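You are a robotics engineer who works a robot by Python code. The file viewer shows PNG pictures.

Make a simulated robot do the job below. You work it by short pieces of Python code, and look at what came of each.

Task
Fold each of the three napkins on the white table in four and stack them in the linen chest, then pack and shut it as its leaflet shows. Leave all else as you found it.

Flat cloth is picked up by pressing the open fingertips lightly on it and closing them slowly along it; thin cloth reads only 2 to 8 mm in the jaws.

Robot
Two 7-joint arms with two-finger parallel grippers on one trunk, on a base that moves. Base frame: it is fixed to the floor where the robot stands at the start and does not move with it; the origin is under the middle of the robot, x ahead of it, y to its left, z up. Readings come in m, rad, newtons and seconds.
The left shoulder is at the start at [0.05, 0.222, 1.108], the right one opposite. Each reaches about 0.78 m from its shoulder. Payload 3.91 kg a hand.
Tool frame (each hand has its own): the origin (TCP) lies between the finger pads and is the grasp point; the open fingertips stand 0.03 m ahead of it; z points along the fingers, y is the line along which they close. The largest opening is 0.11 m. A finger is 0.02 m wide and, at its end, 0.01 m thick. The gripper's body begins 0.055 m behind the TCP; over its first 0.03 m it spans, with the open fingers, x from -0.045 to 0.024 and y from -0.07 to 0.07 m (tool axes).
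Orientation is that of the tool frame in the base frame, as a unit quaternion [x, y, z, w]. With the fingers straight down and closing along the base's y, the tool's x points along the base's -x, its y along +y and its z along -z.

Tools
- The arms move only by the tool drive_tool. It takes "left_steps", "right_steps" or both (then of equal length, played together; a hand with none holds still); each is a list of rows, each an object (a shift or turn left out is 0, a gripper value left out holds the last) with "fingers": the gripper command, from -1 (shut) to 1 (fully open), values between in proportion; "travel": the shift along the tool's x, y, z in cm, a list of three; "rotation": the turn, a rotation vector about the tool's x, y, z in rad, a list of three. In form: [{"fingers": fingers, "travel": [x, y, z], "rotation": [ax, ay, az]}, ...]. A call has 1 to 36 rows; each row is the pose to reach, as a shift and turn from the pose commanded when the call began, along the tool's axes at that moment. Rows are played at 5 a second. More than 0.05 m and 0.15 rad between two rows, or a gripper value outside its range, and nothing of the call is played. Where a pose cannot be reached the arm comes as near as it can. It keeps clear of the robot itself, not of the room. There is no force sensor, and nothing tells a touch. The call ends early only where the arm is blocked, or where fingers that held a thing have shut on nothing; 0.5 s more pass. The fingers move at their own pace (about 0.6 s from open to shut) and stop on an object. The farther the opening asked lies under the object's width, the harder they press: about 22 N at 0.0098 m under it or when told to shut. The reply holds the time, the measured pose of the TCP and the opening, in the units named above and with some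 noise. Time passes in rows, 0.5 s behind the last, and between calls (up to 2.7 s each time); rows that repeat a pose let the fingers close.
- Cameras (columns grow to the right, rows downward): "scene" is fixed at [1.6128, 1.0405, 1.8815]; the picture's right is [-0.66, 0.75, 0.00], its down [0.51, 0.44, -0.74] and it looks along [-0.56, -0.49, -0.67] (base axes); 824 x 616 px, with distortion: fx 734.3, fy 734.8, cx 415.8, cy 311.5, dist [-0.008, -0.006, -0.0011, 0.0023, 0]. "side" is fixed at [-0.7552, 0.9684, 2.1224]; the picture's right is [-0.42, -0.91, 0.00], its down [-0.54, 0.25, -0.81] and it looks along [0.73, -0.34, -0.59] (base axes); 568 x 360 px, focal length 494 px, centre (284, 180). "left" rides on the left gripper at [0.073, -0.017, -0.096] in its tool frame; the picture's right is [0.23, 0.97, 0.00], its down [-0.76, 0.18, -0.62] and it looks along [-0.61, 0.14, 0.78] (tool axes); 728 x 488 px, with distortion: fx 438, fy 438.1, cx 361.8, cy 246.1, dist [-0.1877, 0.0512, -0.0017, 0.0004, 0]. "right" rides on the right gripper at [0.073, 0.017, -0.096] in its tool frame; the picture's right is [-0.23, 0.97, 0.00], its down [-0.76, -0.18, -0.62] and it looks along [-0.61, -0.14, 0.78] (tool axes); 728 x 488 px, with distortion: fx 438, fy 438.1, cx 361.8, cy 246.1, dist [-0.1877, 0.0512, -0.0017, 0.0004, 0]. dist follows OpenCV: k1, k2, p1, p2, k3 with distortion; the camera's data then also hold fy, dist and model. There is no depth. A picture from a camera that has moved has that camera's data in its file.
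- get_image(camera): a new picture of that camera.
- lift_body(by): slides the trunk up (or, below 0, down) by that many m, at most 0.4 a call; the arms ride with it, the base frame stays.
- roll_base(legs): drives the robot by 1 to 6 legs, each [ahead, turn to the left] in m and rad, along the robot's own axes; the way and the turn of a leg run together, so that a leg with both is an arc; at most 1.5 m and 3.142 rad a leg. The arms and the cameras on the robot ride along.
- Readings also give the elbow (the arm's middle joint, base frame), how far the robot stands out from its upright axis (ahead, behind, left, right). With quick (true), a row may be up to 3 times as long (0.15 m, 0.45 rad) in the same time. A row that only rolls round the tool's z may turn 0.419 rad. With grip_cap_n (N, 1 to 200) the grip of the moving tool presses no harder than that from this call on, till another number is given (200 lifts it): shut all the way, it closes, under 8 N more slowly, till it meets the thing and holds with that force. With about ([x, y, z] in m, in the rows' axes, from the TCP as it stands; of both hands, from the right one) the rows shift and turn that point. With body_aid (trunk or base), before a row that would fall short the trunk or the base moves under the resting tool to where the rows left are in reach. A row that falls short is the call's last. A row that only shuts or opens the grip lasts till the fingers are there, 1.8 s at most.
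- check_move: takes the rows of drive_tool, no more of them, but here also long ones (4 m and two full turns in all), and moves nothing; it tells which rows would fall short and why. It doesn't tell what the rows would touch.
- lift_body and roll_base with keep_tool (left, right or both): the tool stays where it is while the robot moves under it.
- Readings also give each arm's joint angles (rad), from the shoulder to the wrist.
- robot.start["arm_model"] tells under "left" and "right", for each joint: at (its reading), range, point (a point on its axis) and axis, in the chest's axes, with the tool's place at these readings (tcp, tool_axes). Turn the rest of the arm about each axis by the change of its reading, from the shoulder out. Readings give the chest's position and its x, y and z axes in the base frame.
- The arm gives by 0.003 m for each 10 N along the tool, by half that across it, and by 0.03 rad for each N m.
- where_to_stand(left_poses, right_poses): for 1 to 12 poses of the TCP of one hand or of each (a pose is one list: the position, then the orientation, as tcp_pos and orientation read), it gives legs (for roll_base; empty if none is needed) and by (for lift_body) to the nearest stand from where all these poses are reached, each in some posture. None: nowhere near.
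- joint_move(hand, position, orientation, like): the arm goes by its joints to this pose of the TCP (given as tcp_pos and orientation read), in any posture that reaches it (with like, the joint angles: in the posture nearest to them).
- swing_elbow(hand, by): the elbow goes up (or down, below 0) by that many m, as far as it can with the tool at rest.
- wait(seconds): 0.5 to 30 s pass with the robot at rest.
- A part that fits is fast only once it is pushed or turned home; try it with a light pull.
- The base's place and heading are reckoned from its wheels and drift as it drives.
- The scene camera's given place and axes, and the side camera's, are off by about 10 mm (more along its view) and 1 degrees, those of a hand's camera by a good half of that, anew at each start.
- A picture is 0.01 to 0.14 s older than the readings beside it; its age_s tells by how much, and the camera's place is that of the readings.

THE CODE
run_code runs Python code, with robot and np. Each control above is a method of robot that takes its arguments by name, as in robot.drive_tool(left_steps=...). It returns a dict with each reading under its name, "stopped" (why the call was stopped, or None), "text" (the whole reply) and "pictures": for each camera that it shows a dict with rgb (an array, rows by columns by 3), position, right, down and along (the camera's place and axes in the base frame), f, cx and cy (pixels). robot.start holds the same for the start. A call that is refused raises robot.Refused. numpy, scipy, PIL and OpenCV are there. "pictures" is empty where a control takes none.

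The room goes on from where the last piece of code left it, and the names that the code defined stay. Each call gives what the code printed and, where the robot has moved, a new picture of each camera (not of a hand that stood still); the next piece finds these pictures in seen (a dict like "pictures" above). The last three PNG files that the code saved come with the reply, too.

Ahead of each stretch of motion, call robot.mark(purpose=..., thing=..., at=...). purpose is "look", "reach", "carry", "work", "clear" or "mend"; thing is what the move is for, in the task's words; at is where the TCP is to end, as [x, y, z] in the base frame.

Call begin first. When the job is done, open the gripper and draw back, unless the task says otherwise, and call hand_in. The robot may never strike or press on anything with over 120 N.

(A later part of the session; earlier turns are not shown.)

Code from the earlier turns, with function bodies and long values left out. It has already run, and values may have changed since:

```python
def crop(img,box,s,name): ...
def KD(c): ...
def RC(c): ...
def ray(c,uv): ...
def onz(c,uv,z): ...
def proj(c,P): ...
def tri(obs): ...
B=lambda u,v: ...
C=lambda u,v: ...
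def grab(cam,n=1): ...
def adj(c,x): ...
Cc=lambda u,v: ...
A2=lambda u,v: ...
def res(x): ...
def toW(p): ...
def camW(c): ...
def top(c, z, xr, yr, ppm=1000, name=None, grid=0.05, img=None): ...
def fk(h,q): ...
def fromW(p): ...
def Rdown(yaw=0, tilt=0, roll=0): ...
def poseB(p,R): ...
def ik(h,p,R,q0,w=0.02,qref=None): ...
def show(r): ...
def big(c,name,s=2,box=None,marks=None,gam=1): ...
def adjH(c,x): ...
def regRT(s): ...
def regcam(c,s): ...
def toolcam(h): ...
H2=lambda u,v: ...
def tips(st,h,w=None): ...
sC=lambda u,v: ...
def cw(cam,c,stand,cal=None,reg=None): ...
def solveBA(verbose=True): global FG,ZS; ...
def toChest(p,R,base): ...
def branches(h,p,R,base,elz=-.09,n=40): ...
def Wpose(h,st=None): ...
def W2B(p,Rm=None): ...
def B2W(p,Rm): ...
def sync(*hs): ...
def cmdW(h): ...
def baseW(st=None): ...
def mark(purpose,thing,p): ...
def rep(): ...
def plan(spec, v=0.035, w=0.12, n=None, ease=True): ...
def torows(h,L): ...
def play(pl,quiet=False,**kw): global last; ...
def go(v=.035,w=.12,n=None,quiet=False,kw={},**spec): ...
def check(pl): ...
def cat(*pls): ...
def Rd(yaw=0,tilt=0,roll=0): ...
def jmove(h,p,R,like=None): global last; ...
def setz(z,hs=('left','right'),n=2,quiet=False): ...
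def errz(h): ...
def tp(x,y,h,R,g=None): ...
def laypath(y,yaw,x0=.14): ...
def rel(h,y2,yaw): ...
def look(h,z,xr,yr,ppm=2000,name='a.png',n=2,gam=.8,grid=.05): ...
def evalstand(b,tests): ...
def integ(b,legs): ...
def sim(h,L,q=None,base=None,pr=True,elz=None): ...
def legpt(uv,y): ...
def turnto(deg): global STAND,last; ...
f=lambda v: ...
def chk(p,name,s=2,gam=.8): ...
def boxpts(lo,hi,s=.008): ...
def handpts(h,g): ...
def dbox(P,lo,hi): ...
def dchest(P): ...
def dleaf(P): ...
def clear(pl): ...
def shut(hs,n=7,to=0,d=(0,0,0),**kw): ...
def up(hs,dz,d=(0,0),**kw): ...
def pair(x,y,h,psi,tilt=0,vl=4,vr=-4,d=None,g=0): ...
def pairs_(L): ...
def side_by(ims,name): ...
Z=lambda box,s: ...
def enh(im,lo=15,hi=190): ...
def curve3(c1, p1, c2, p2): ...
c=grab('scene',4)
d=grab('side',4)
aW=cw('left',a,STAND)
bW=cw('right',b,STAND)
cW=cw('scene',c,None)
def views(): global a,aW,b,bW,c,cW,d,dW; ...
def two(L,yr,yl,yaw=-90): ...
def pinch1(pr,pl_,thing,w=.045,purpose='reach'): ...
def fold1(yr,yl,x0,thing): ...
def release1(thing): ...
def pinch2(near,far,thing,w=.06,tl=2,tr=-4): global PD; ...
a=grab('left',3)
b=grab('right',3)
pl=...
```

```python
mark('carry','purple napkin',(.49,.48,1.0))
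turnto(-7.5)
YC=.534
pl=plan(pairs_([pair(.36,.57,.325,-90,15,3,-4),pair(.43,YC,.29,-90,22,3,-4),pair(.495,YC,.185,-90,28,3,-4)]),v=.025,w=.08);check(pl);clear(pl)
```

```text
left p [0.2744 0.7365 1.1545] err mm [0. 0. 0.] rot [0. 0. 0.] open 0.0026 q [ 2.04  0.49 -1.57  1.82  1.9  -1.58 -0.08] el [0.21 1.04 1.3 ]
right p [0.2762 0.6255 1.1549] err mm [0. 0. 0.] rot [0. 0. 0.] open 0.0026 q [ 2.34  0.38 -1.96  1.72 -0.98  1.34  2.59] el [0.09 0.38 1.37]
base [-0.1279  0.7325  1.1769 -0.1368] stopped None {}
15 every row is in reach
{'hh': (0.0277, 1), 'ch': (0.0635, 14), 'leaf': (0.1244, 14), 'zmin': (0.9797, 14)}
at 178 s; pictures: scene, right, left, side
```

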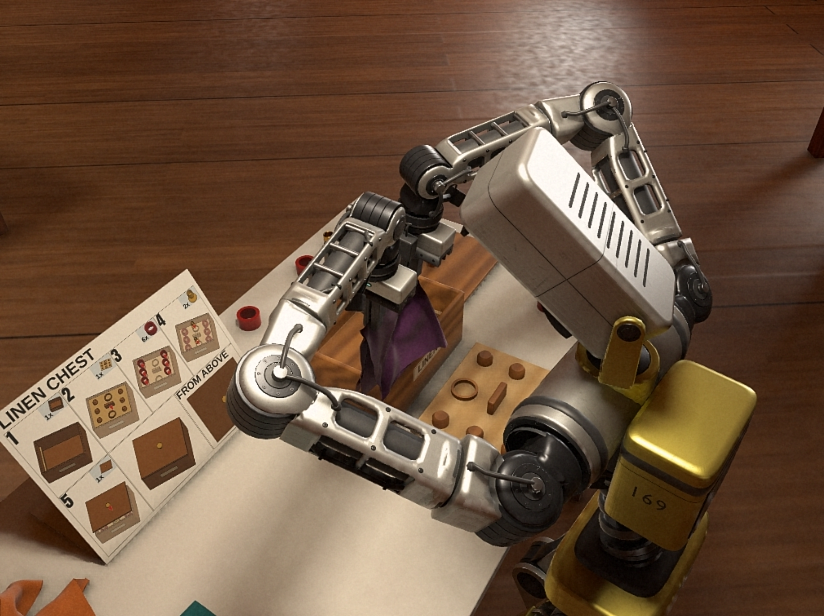

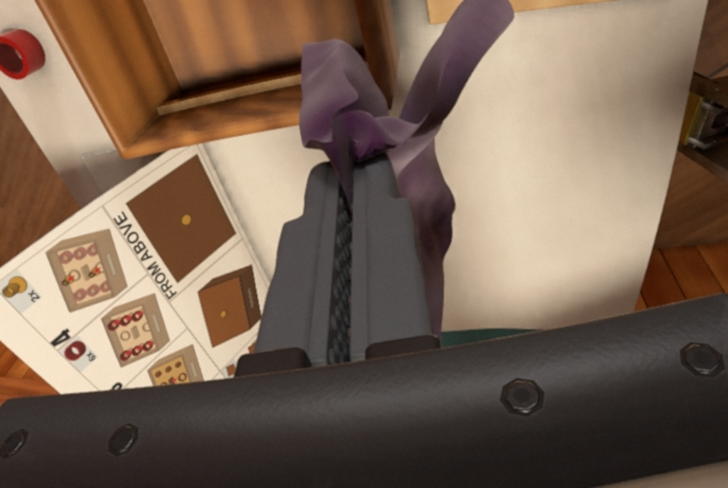

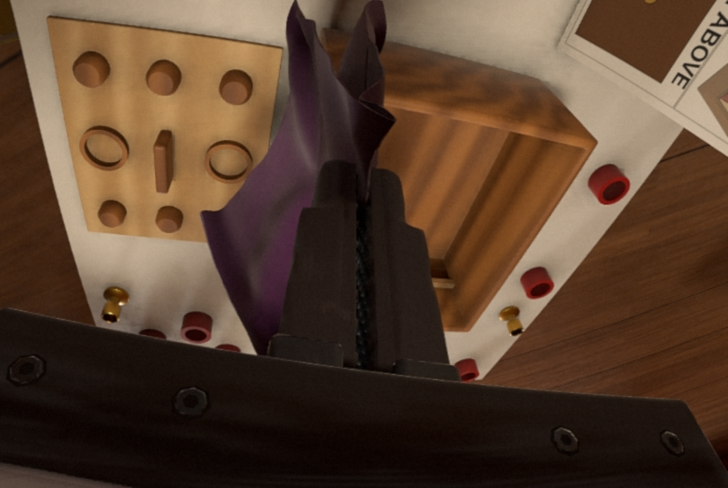

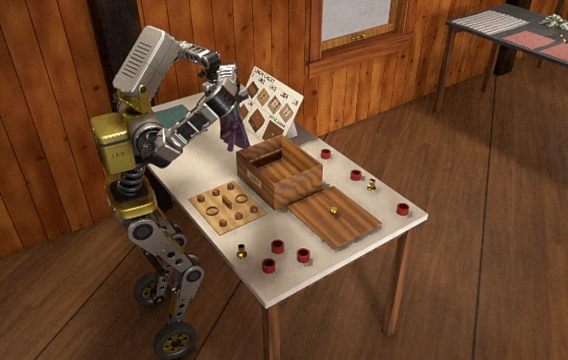

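```python
YC=.528
pl=plan(pairs_([pair(.36,.57,.325,-90,15,3,-4),pair(.43,YC,.29,-90,22,3,-4),pair(.49,YC,.18,-90,28,3,-4)]),v=.025,w=.08);play(pl)
views()
side_by([big(c,None,5,(270,240,480,440),gam=.6),big(d,None,5,(225,95,335,215),gam=.6)],'b.png')
```

```text
left p [0.4769 0.5831 1.0075] err mm [ 1.  -0.1  1. ] rot [-0.002  0.005 -0.001] open 0.0026 q [ 1.68 -0.2  -1.84  0.72  1.45 -1.18 -0.45] el [0.22 0.83 1.2 ]
right p [0.4763 0.4716 1.0072] err mm [ 0.4 -0.7  0.8] rot [0.001 0.    0.   ] open 0.0026 q [ 1.88  0.5  -2.13  1.25 -1.38  0.83  2.15] el [0.13 0.34 1.25]
base [-0.1278  0.7327  1.1761 -0.1368] stopped None {"left joints allow a turn about the tool's z of": [2.443, -3.491], "right joints allow a turn about the tool's z of": [0.873, -5.061]}
at 183 s; pictures: scene, right, left, side, b.png
```

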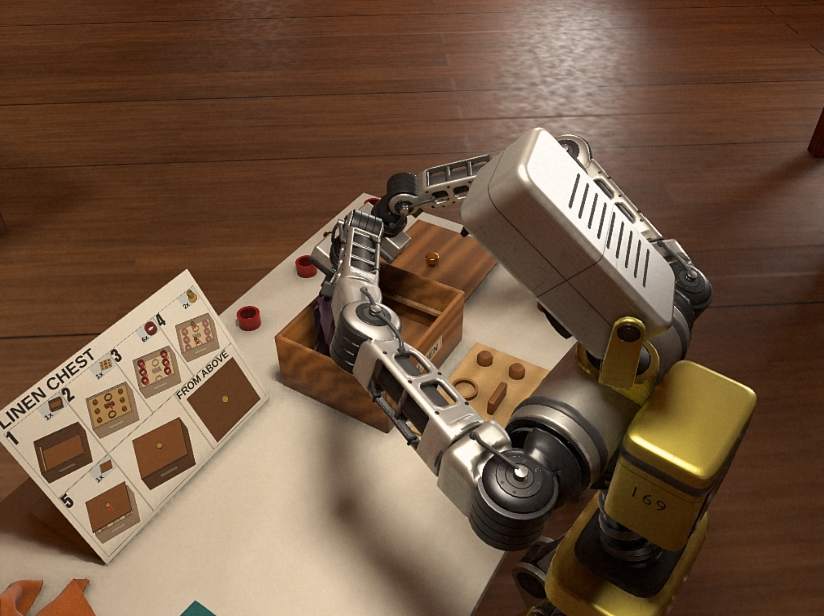

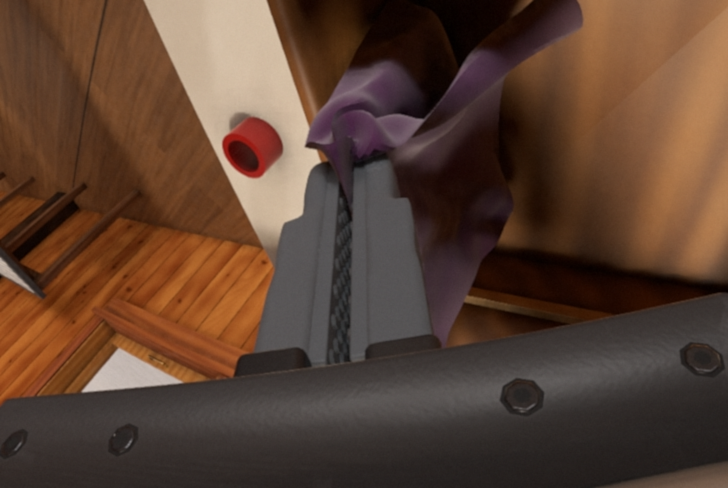

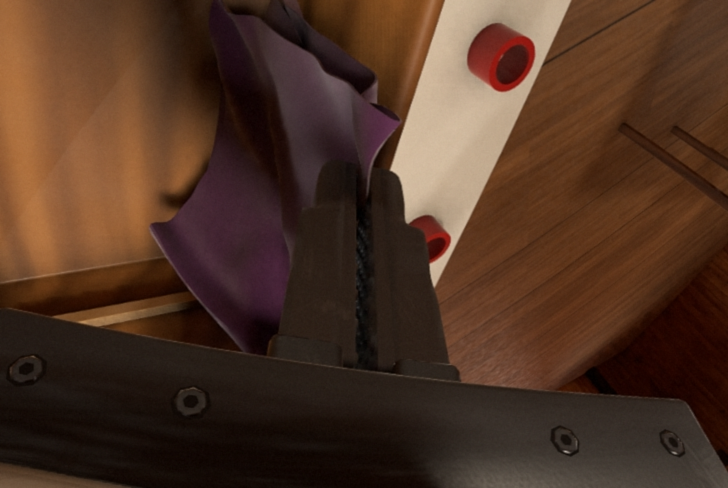

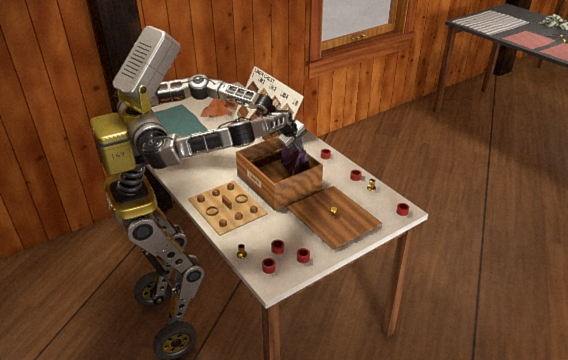

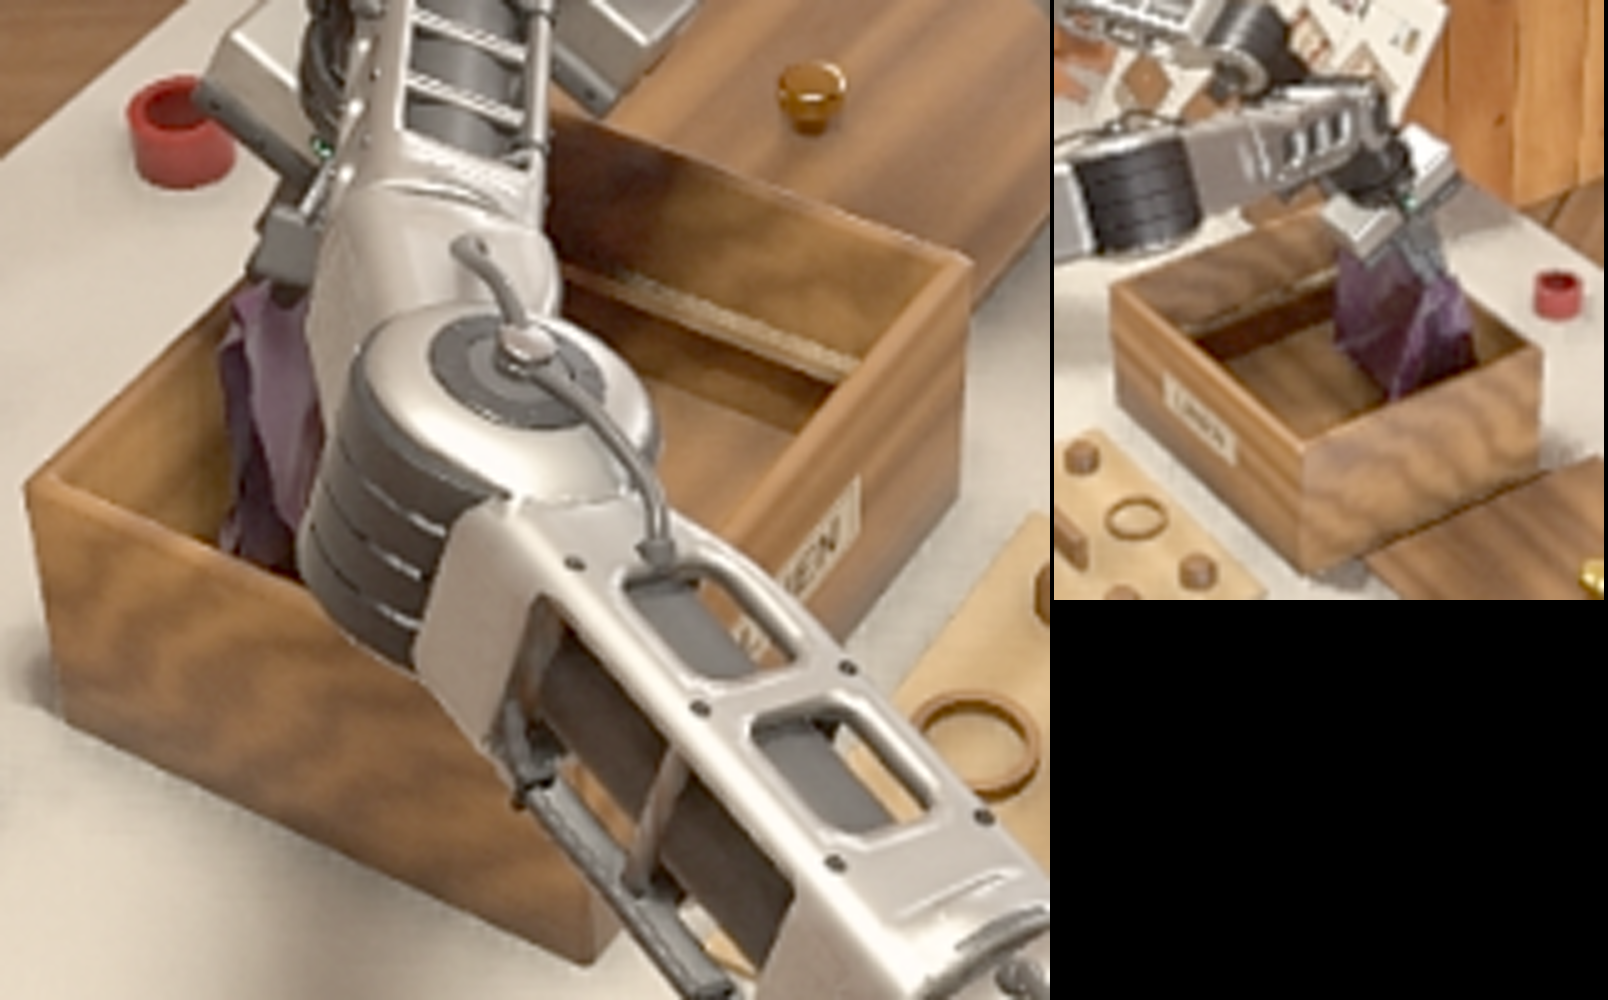

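```python
print('fold corner near',tri([(aW,(151,227)),(bW,(582,12))]),tri([(aW,(151,227)),(bW,(580,32))]))
for L in ([(.503,.16,26),(.47,.135,20),(.41,.095,10),(.345,.066,0),(.325,.062,0)],):
    pl=plan(pairs_([pair(x,YC,h,-90,t,3,-4) for x,h,t in L]),v=.015,w=.08);check(pl);clear(pl)
```

```text
fold corner near (array([0.435 , 0.4636, 0.85  ]), [0.0007, 0.0007]) (array([0.4348, 0.4704, 0.8579]), [0.0009, 0.0009])
16 every row is in reach
{'hh': (0.0279, 2), 'ch': (0.009, 15), 'leaf': (0.1271, 1), 'zmin': (0.8613, 15)}
at 183 s; pictures: scene, side
```

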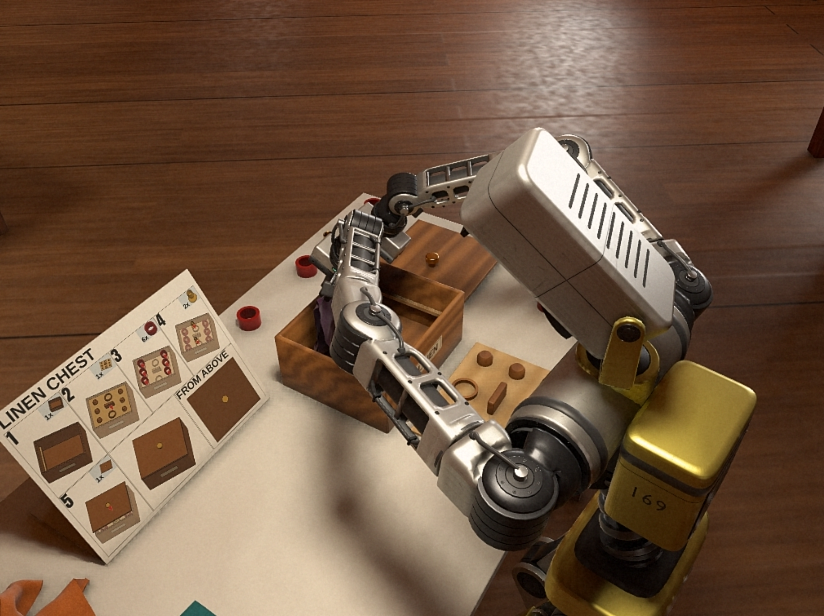

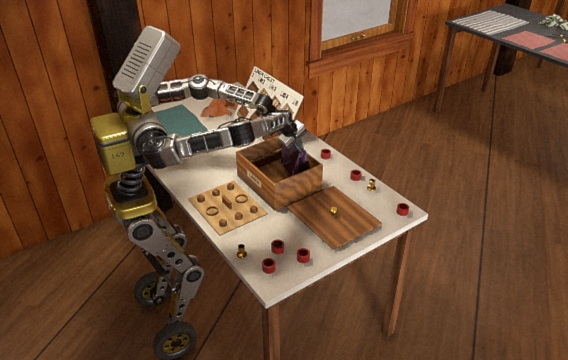

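```python
L=[(.515,.16,31),(.512,.138,30),(.47,.13,22),(.42,.108,12),(.365,.072,2),(.338,.061,0)]
pl=plan(pairs_([pair(x,YC,h,-90,t,3,-4) for x,h,t in L]),v=.014,w=.08);check(pl);clear(pl)
mark('carry','purple napkin',pl['right'][-1][0]);play(pl)
views();big(enh(a['rgb'],5,150),'a.png',2);big(enh(b['rgb'],5,150),'b.png',2)
```

```text
18 every row is in reach
{'hh': (0.0279, 4), 'ch': (0.0109, 17), 'leaf': (0.1241, 3), 'zmin': (0.8603, 17)}
left p [0.3391 0.5827 0.8914] err mm [ 1.1 -0.6  0.4] rot [-0.004 -0.002  0.003] open 0.0026 q [ 1.49 -0.12 -1.82  1.    1.65 -1.28 -0.32] el [0.23 0.85 1.15]
right p [0.3385 0.4724 0.8911] err mm [0.5 0.1 0.2] rot [ 0.003  0.001 -0.003] open 0.0026 q [ 1.74  0.61 -2.16  1.48 -1.3   1.06  2.19] el [0.12 0.32 1.21]
base [-0.1279  0.7327  1.1771 -0.1368] stopped None {"left joints allow a turn about the tool's z of": [2.618, -3.316], "right joints allow a turn about the tool's z of": [0.873, -5.236]}
at 187 s; pictures: scene, right, left, side, a.png, b.png
```

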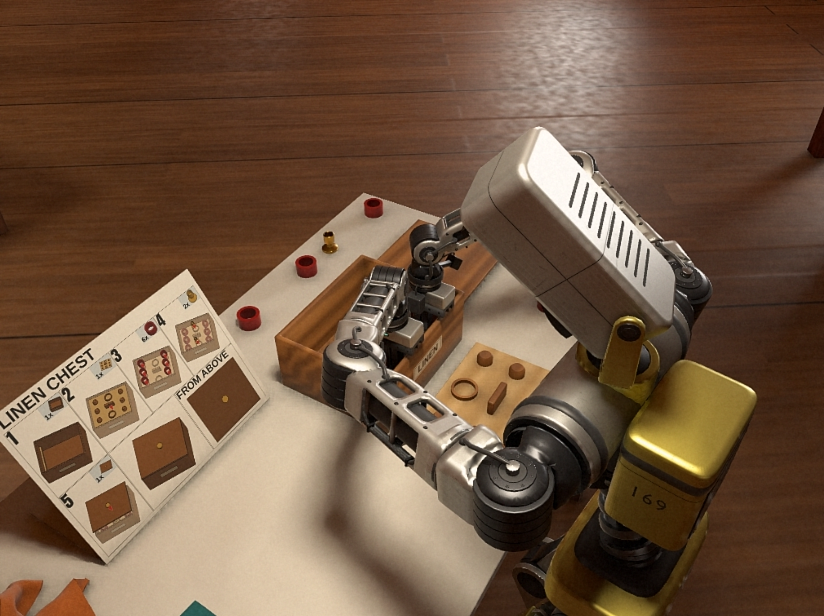

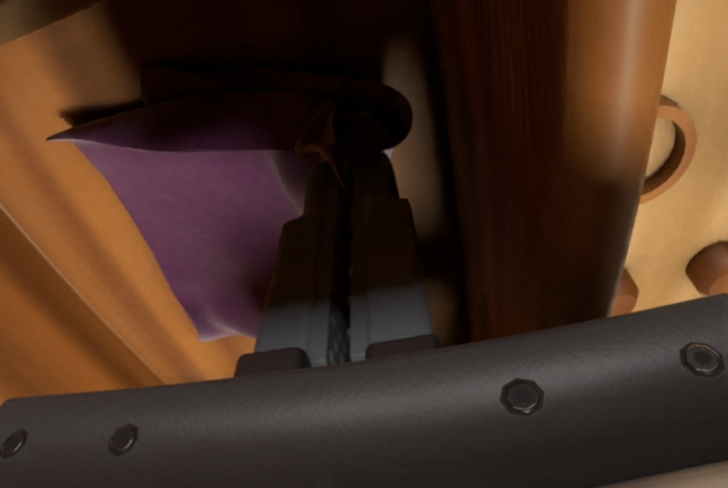

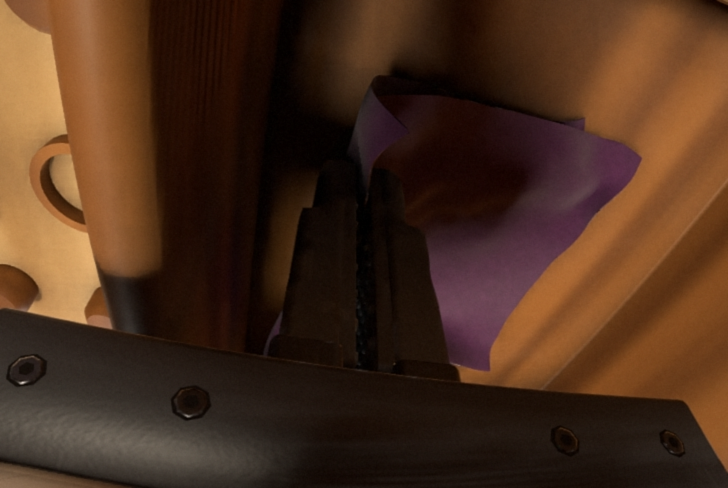

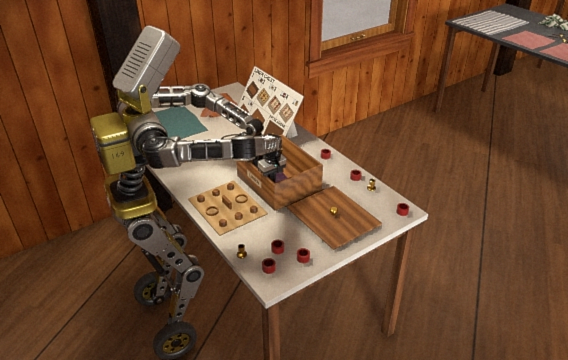

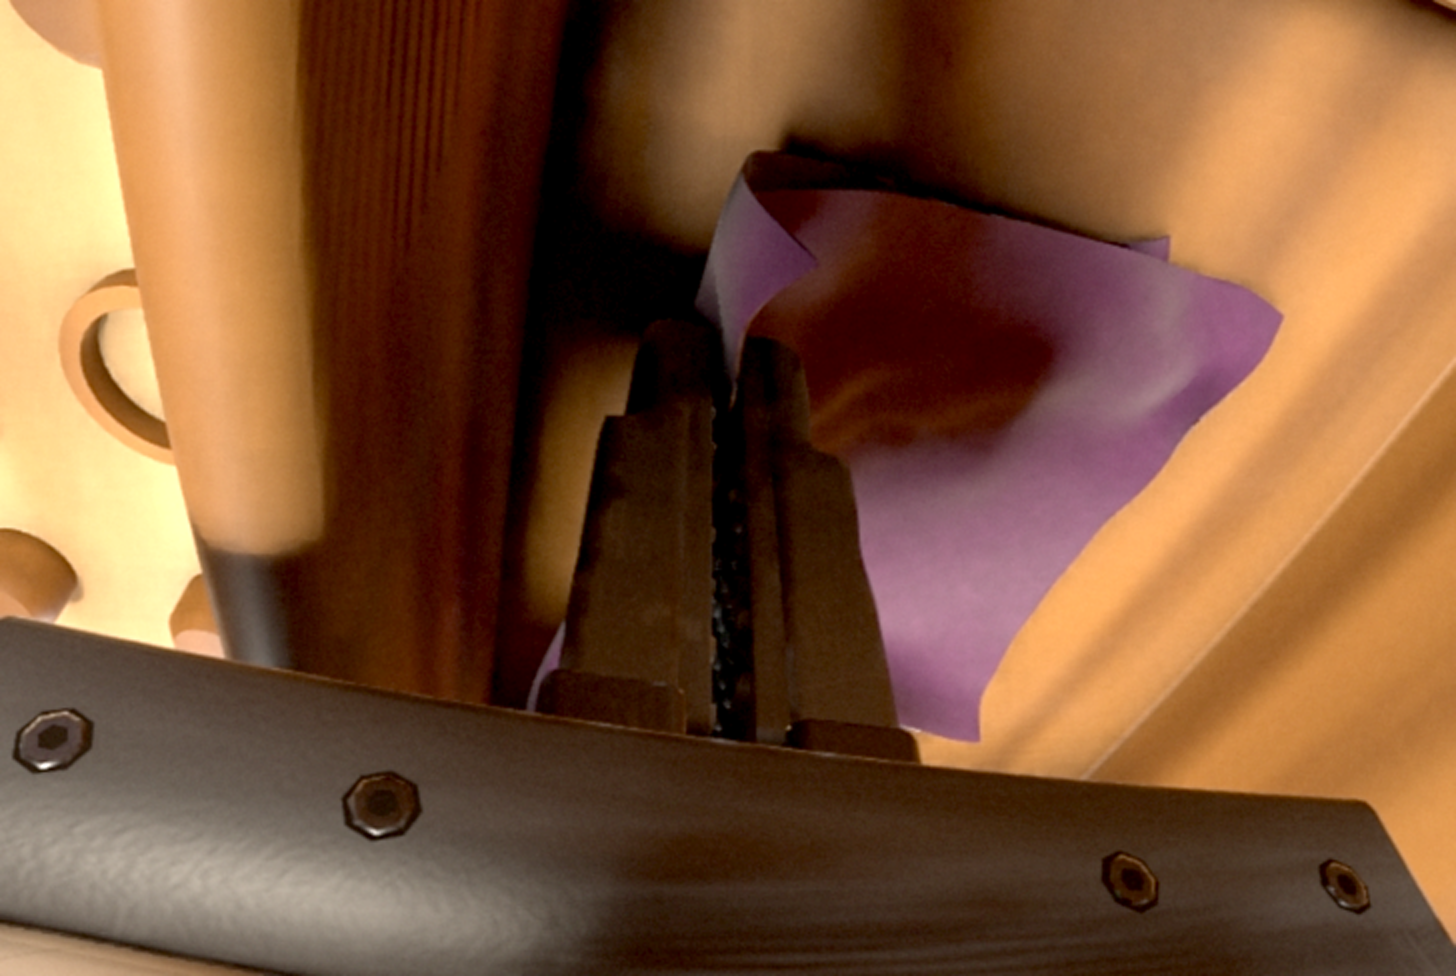

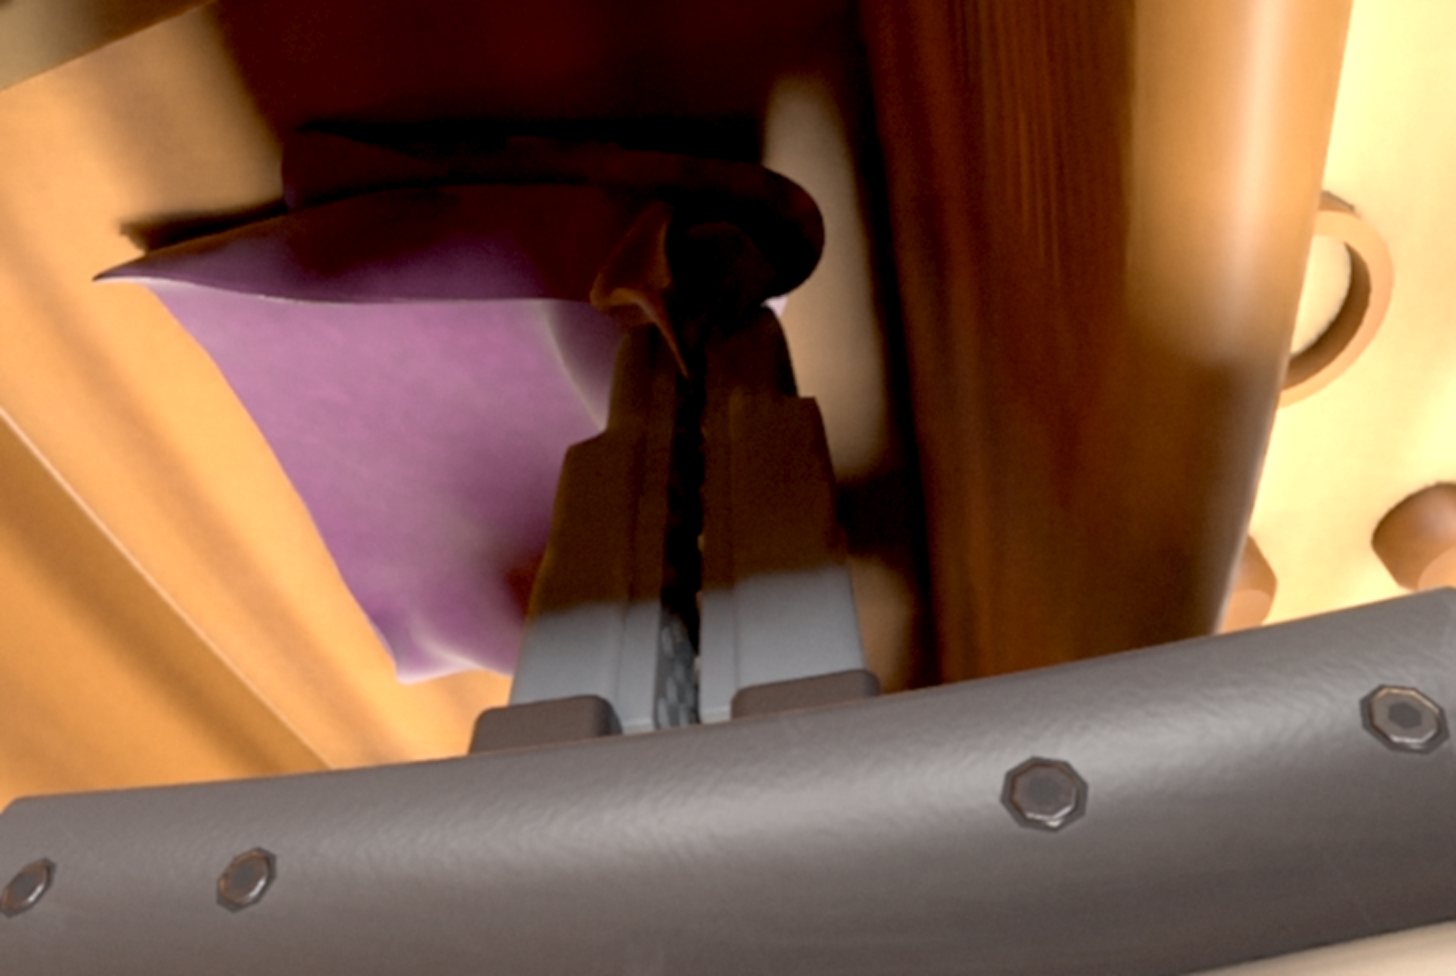

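```python
print('open top',tri([(aW,H2(1283,316)),(bW,H2(398,683))]),'open low',onz(aW,H2(1170,238),.808))
print('fold top',tri([(aW,H2(980,741)),(bW,H2(94,279))]),'fold low',onz(bW,H2(290,140),.812),'bulge',onz(bW,H2(824,235),.83))
top(aW,.81,(.28,.55),(.4,.66),3500,'a.png',.02,img=enh(a['rgb'],3,120));top(bW,.81,(.28,.55),(.4,.66),3500,'b.png',.02,img=enh(b['rgb'],0,70));
```

```text
open top (array([0.4704, 0.5974, 0.8121]), [0.0025, 0.0025]) open low [0.4323 0.6059 0.808 ]
fold top (array([0.4575, 0.4428, 0.8273]), [0.0012, 0.0012]) fold low [0.4121 0.4342 0.812 ] bulge [0.3165 0.4722 0.83  ]
at 187 s; pictures: a.png, b.png
```

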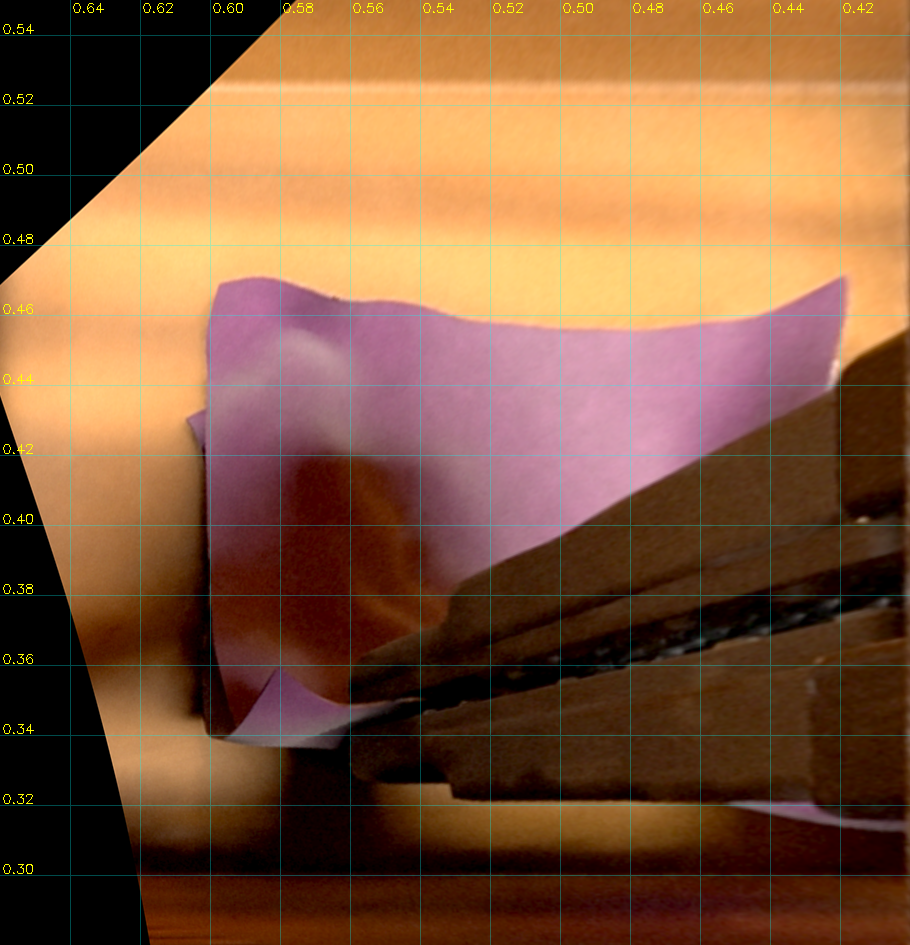

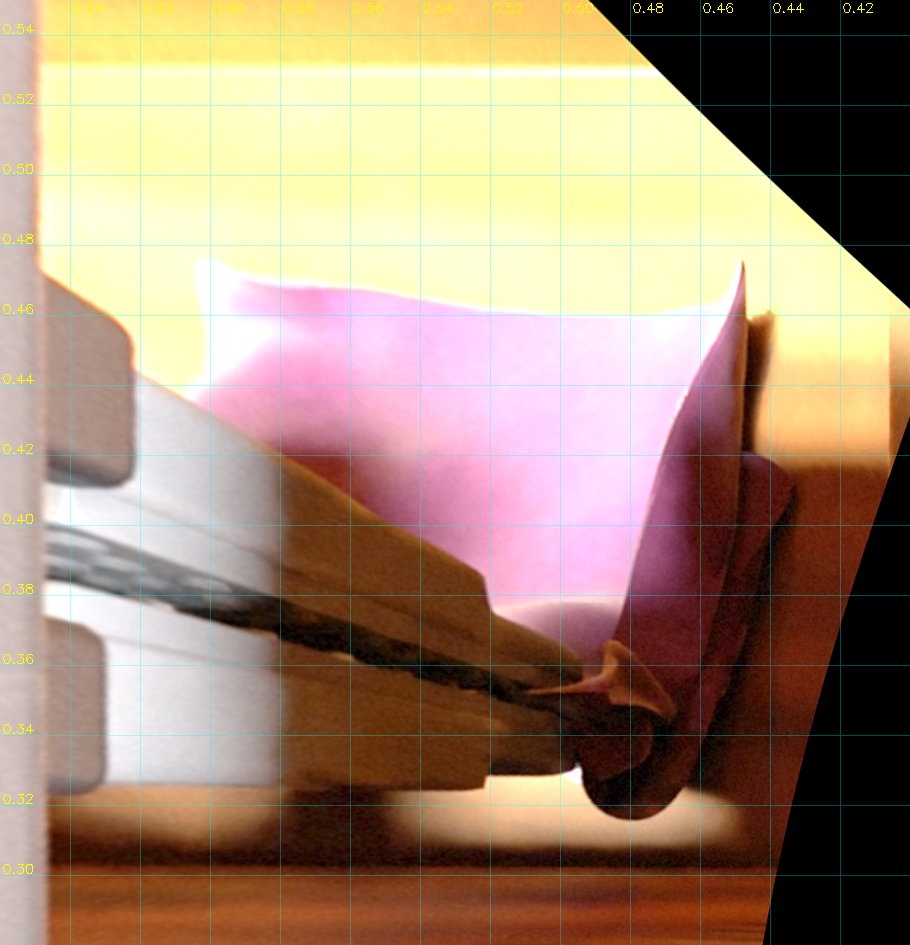

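```python
pl=plan(pairs_([pair(.33,YC,.082,-90,0,3,-4),pair(.324,YC,.103,-90,0,3,-4)]),v=.012);clear(pl)
mark('work','purple napkin',pl['right'][-1][0]);play(pl)
views();big(enh(a['rgb'],5,150),'a.png',2);big(enh(b['rgb'],0,110),'b.png',2)
```

```text
{'hh': (0.0279, 0), 'ch': (0.009, 4), 'leaf': (0.1929, 0), 'zmin': (0.8654, 0)}
left p [0.325  0.5829 0.9337] err mm [ 1.  -0.3  0.7] rot [-0.004 -0.002  0.003] open 0.0026 q [ 1.57 -0.08 -1.77  1.13  1.66 -1.34 -0.24] el [0.24 0.86 1.17]
right p [0.3246 0.4719 0.9333] err mm [ 0.6 -0.4  0.4] rot [ 0.003  0.001 -0.003] open 0.0026 q [ 1.84  0.67 -2.14  1.59 -1.29  1.13  2.23] el [0.11 0.3  1.23]
base [-0.1278  0.7327  1.1771 -0.1368] stopped None {"left joints allow a turn about the tool's z of": [2.618, -3.316], "right joints allow a turn about the tool's z of": [0.873, -5.236]}
at 189 s; pictures: scene, right, left, side, a.png, b.png
```

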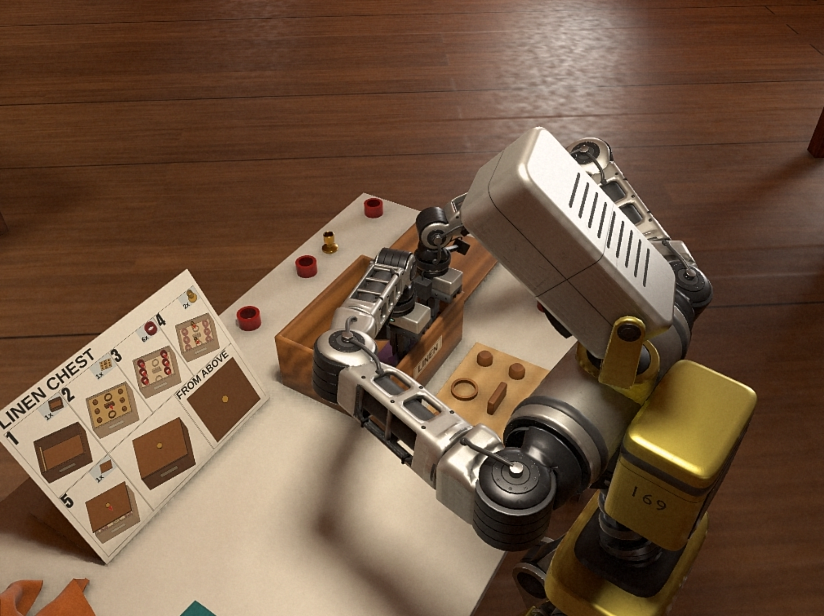

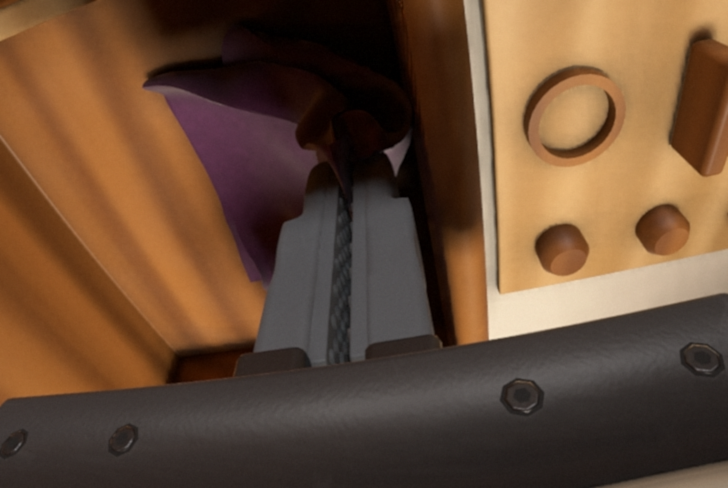

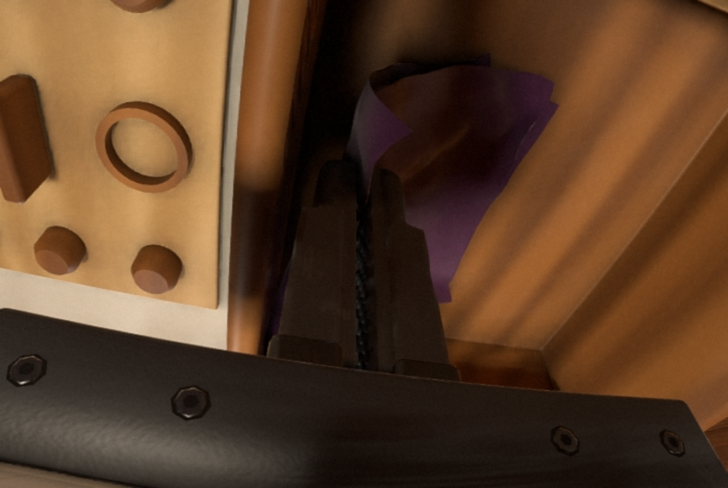

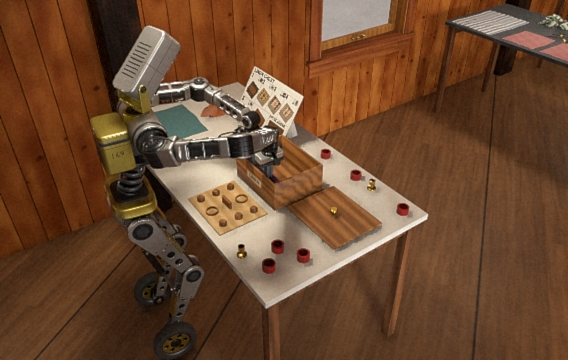

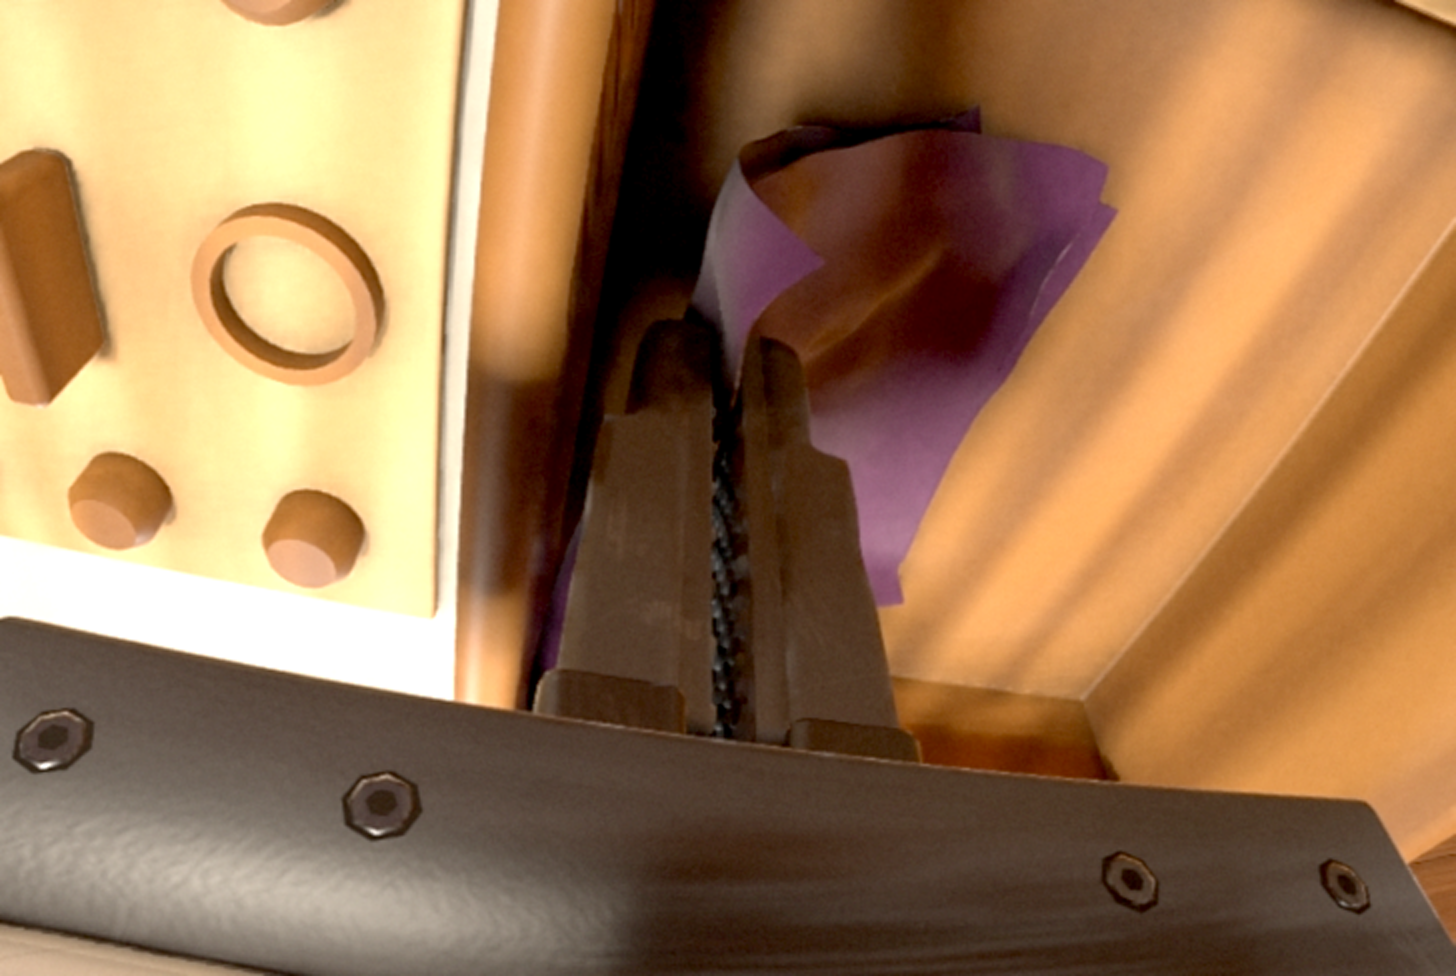

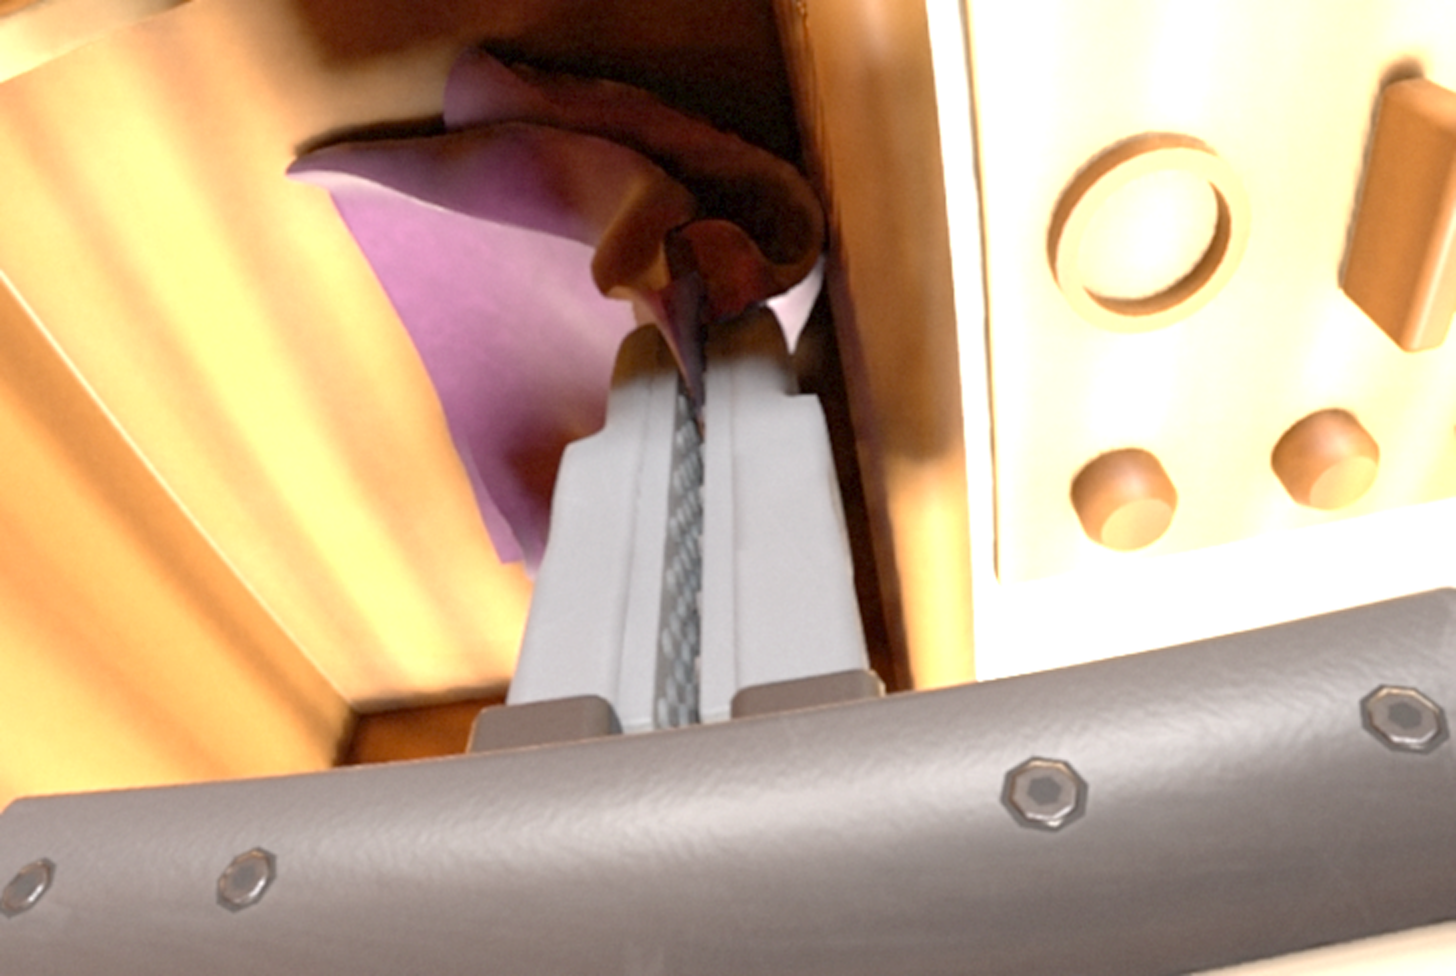

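```python
pl=plan(pairs_([pair(.35,YC,.145,-90,3,3,-4),pair(.40,YC,.168,-90,8,3,-4),pair(.44,YC,.168,-90,12,3,-4)]),v=.018);check(pl);clear(pl)
mark('mend','purple napkin',pl['right'][-1][0]);play(pl)
views();big(enh(b['rgb'],0,130),'a.png',2);big(enh(d['rgb'],0,150),'b.png',11,(240,105,335,200))
```

```text
9 every row is in reach
{'hh': (0.0279, 7), 'ch': (0.0171, 0), 'leaf': (0.1632, 8), 'zmin': (0.9113, 0)}
left p [0.4349 0.5832 0.9981] err mm [ 1.1 -0.   0.8] rot [ 0.    -0.003  0.002] open 0.0026 q [ 1.65 -0.22 -1.74  0.66  1.61 -1.36 -0.55] el [0.22 0.82 1.2 ]
right p [0.4345 0.4718 0.9973] err mm [ 0.7 -0.5  0. ] rot [-0.    -0.001  0.001] open 0.0026 q [ 1.83  0.5  -2.03  1.21 -1.27  1.14  2.06] el [0.13 0.34 1.24]
base [-0.1278  0.7327  1.1762 -0.1368] stopped None {"left joints allow a turn about the tool's z of": [2.443, -3.491], "right joints allow a turn about the tool's z of": [1.047, -5.061]}
at 192 s; pictures: scene, right, left, side, a.png, b.png
```

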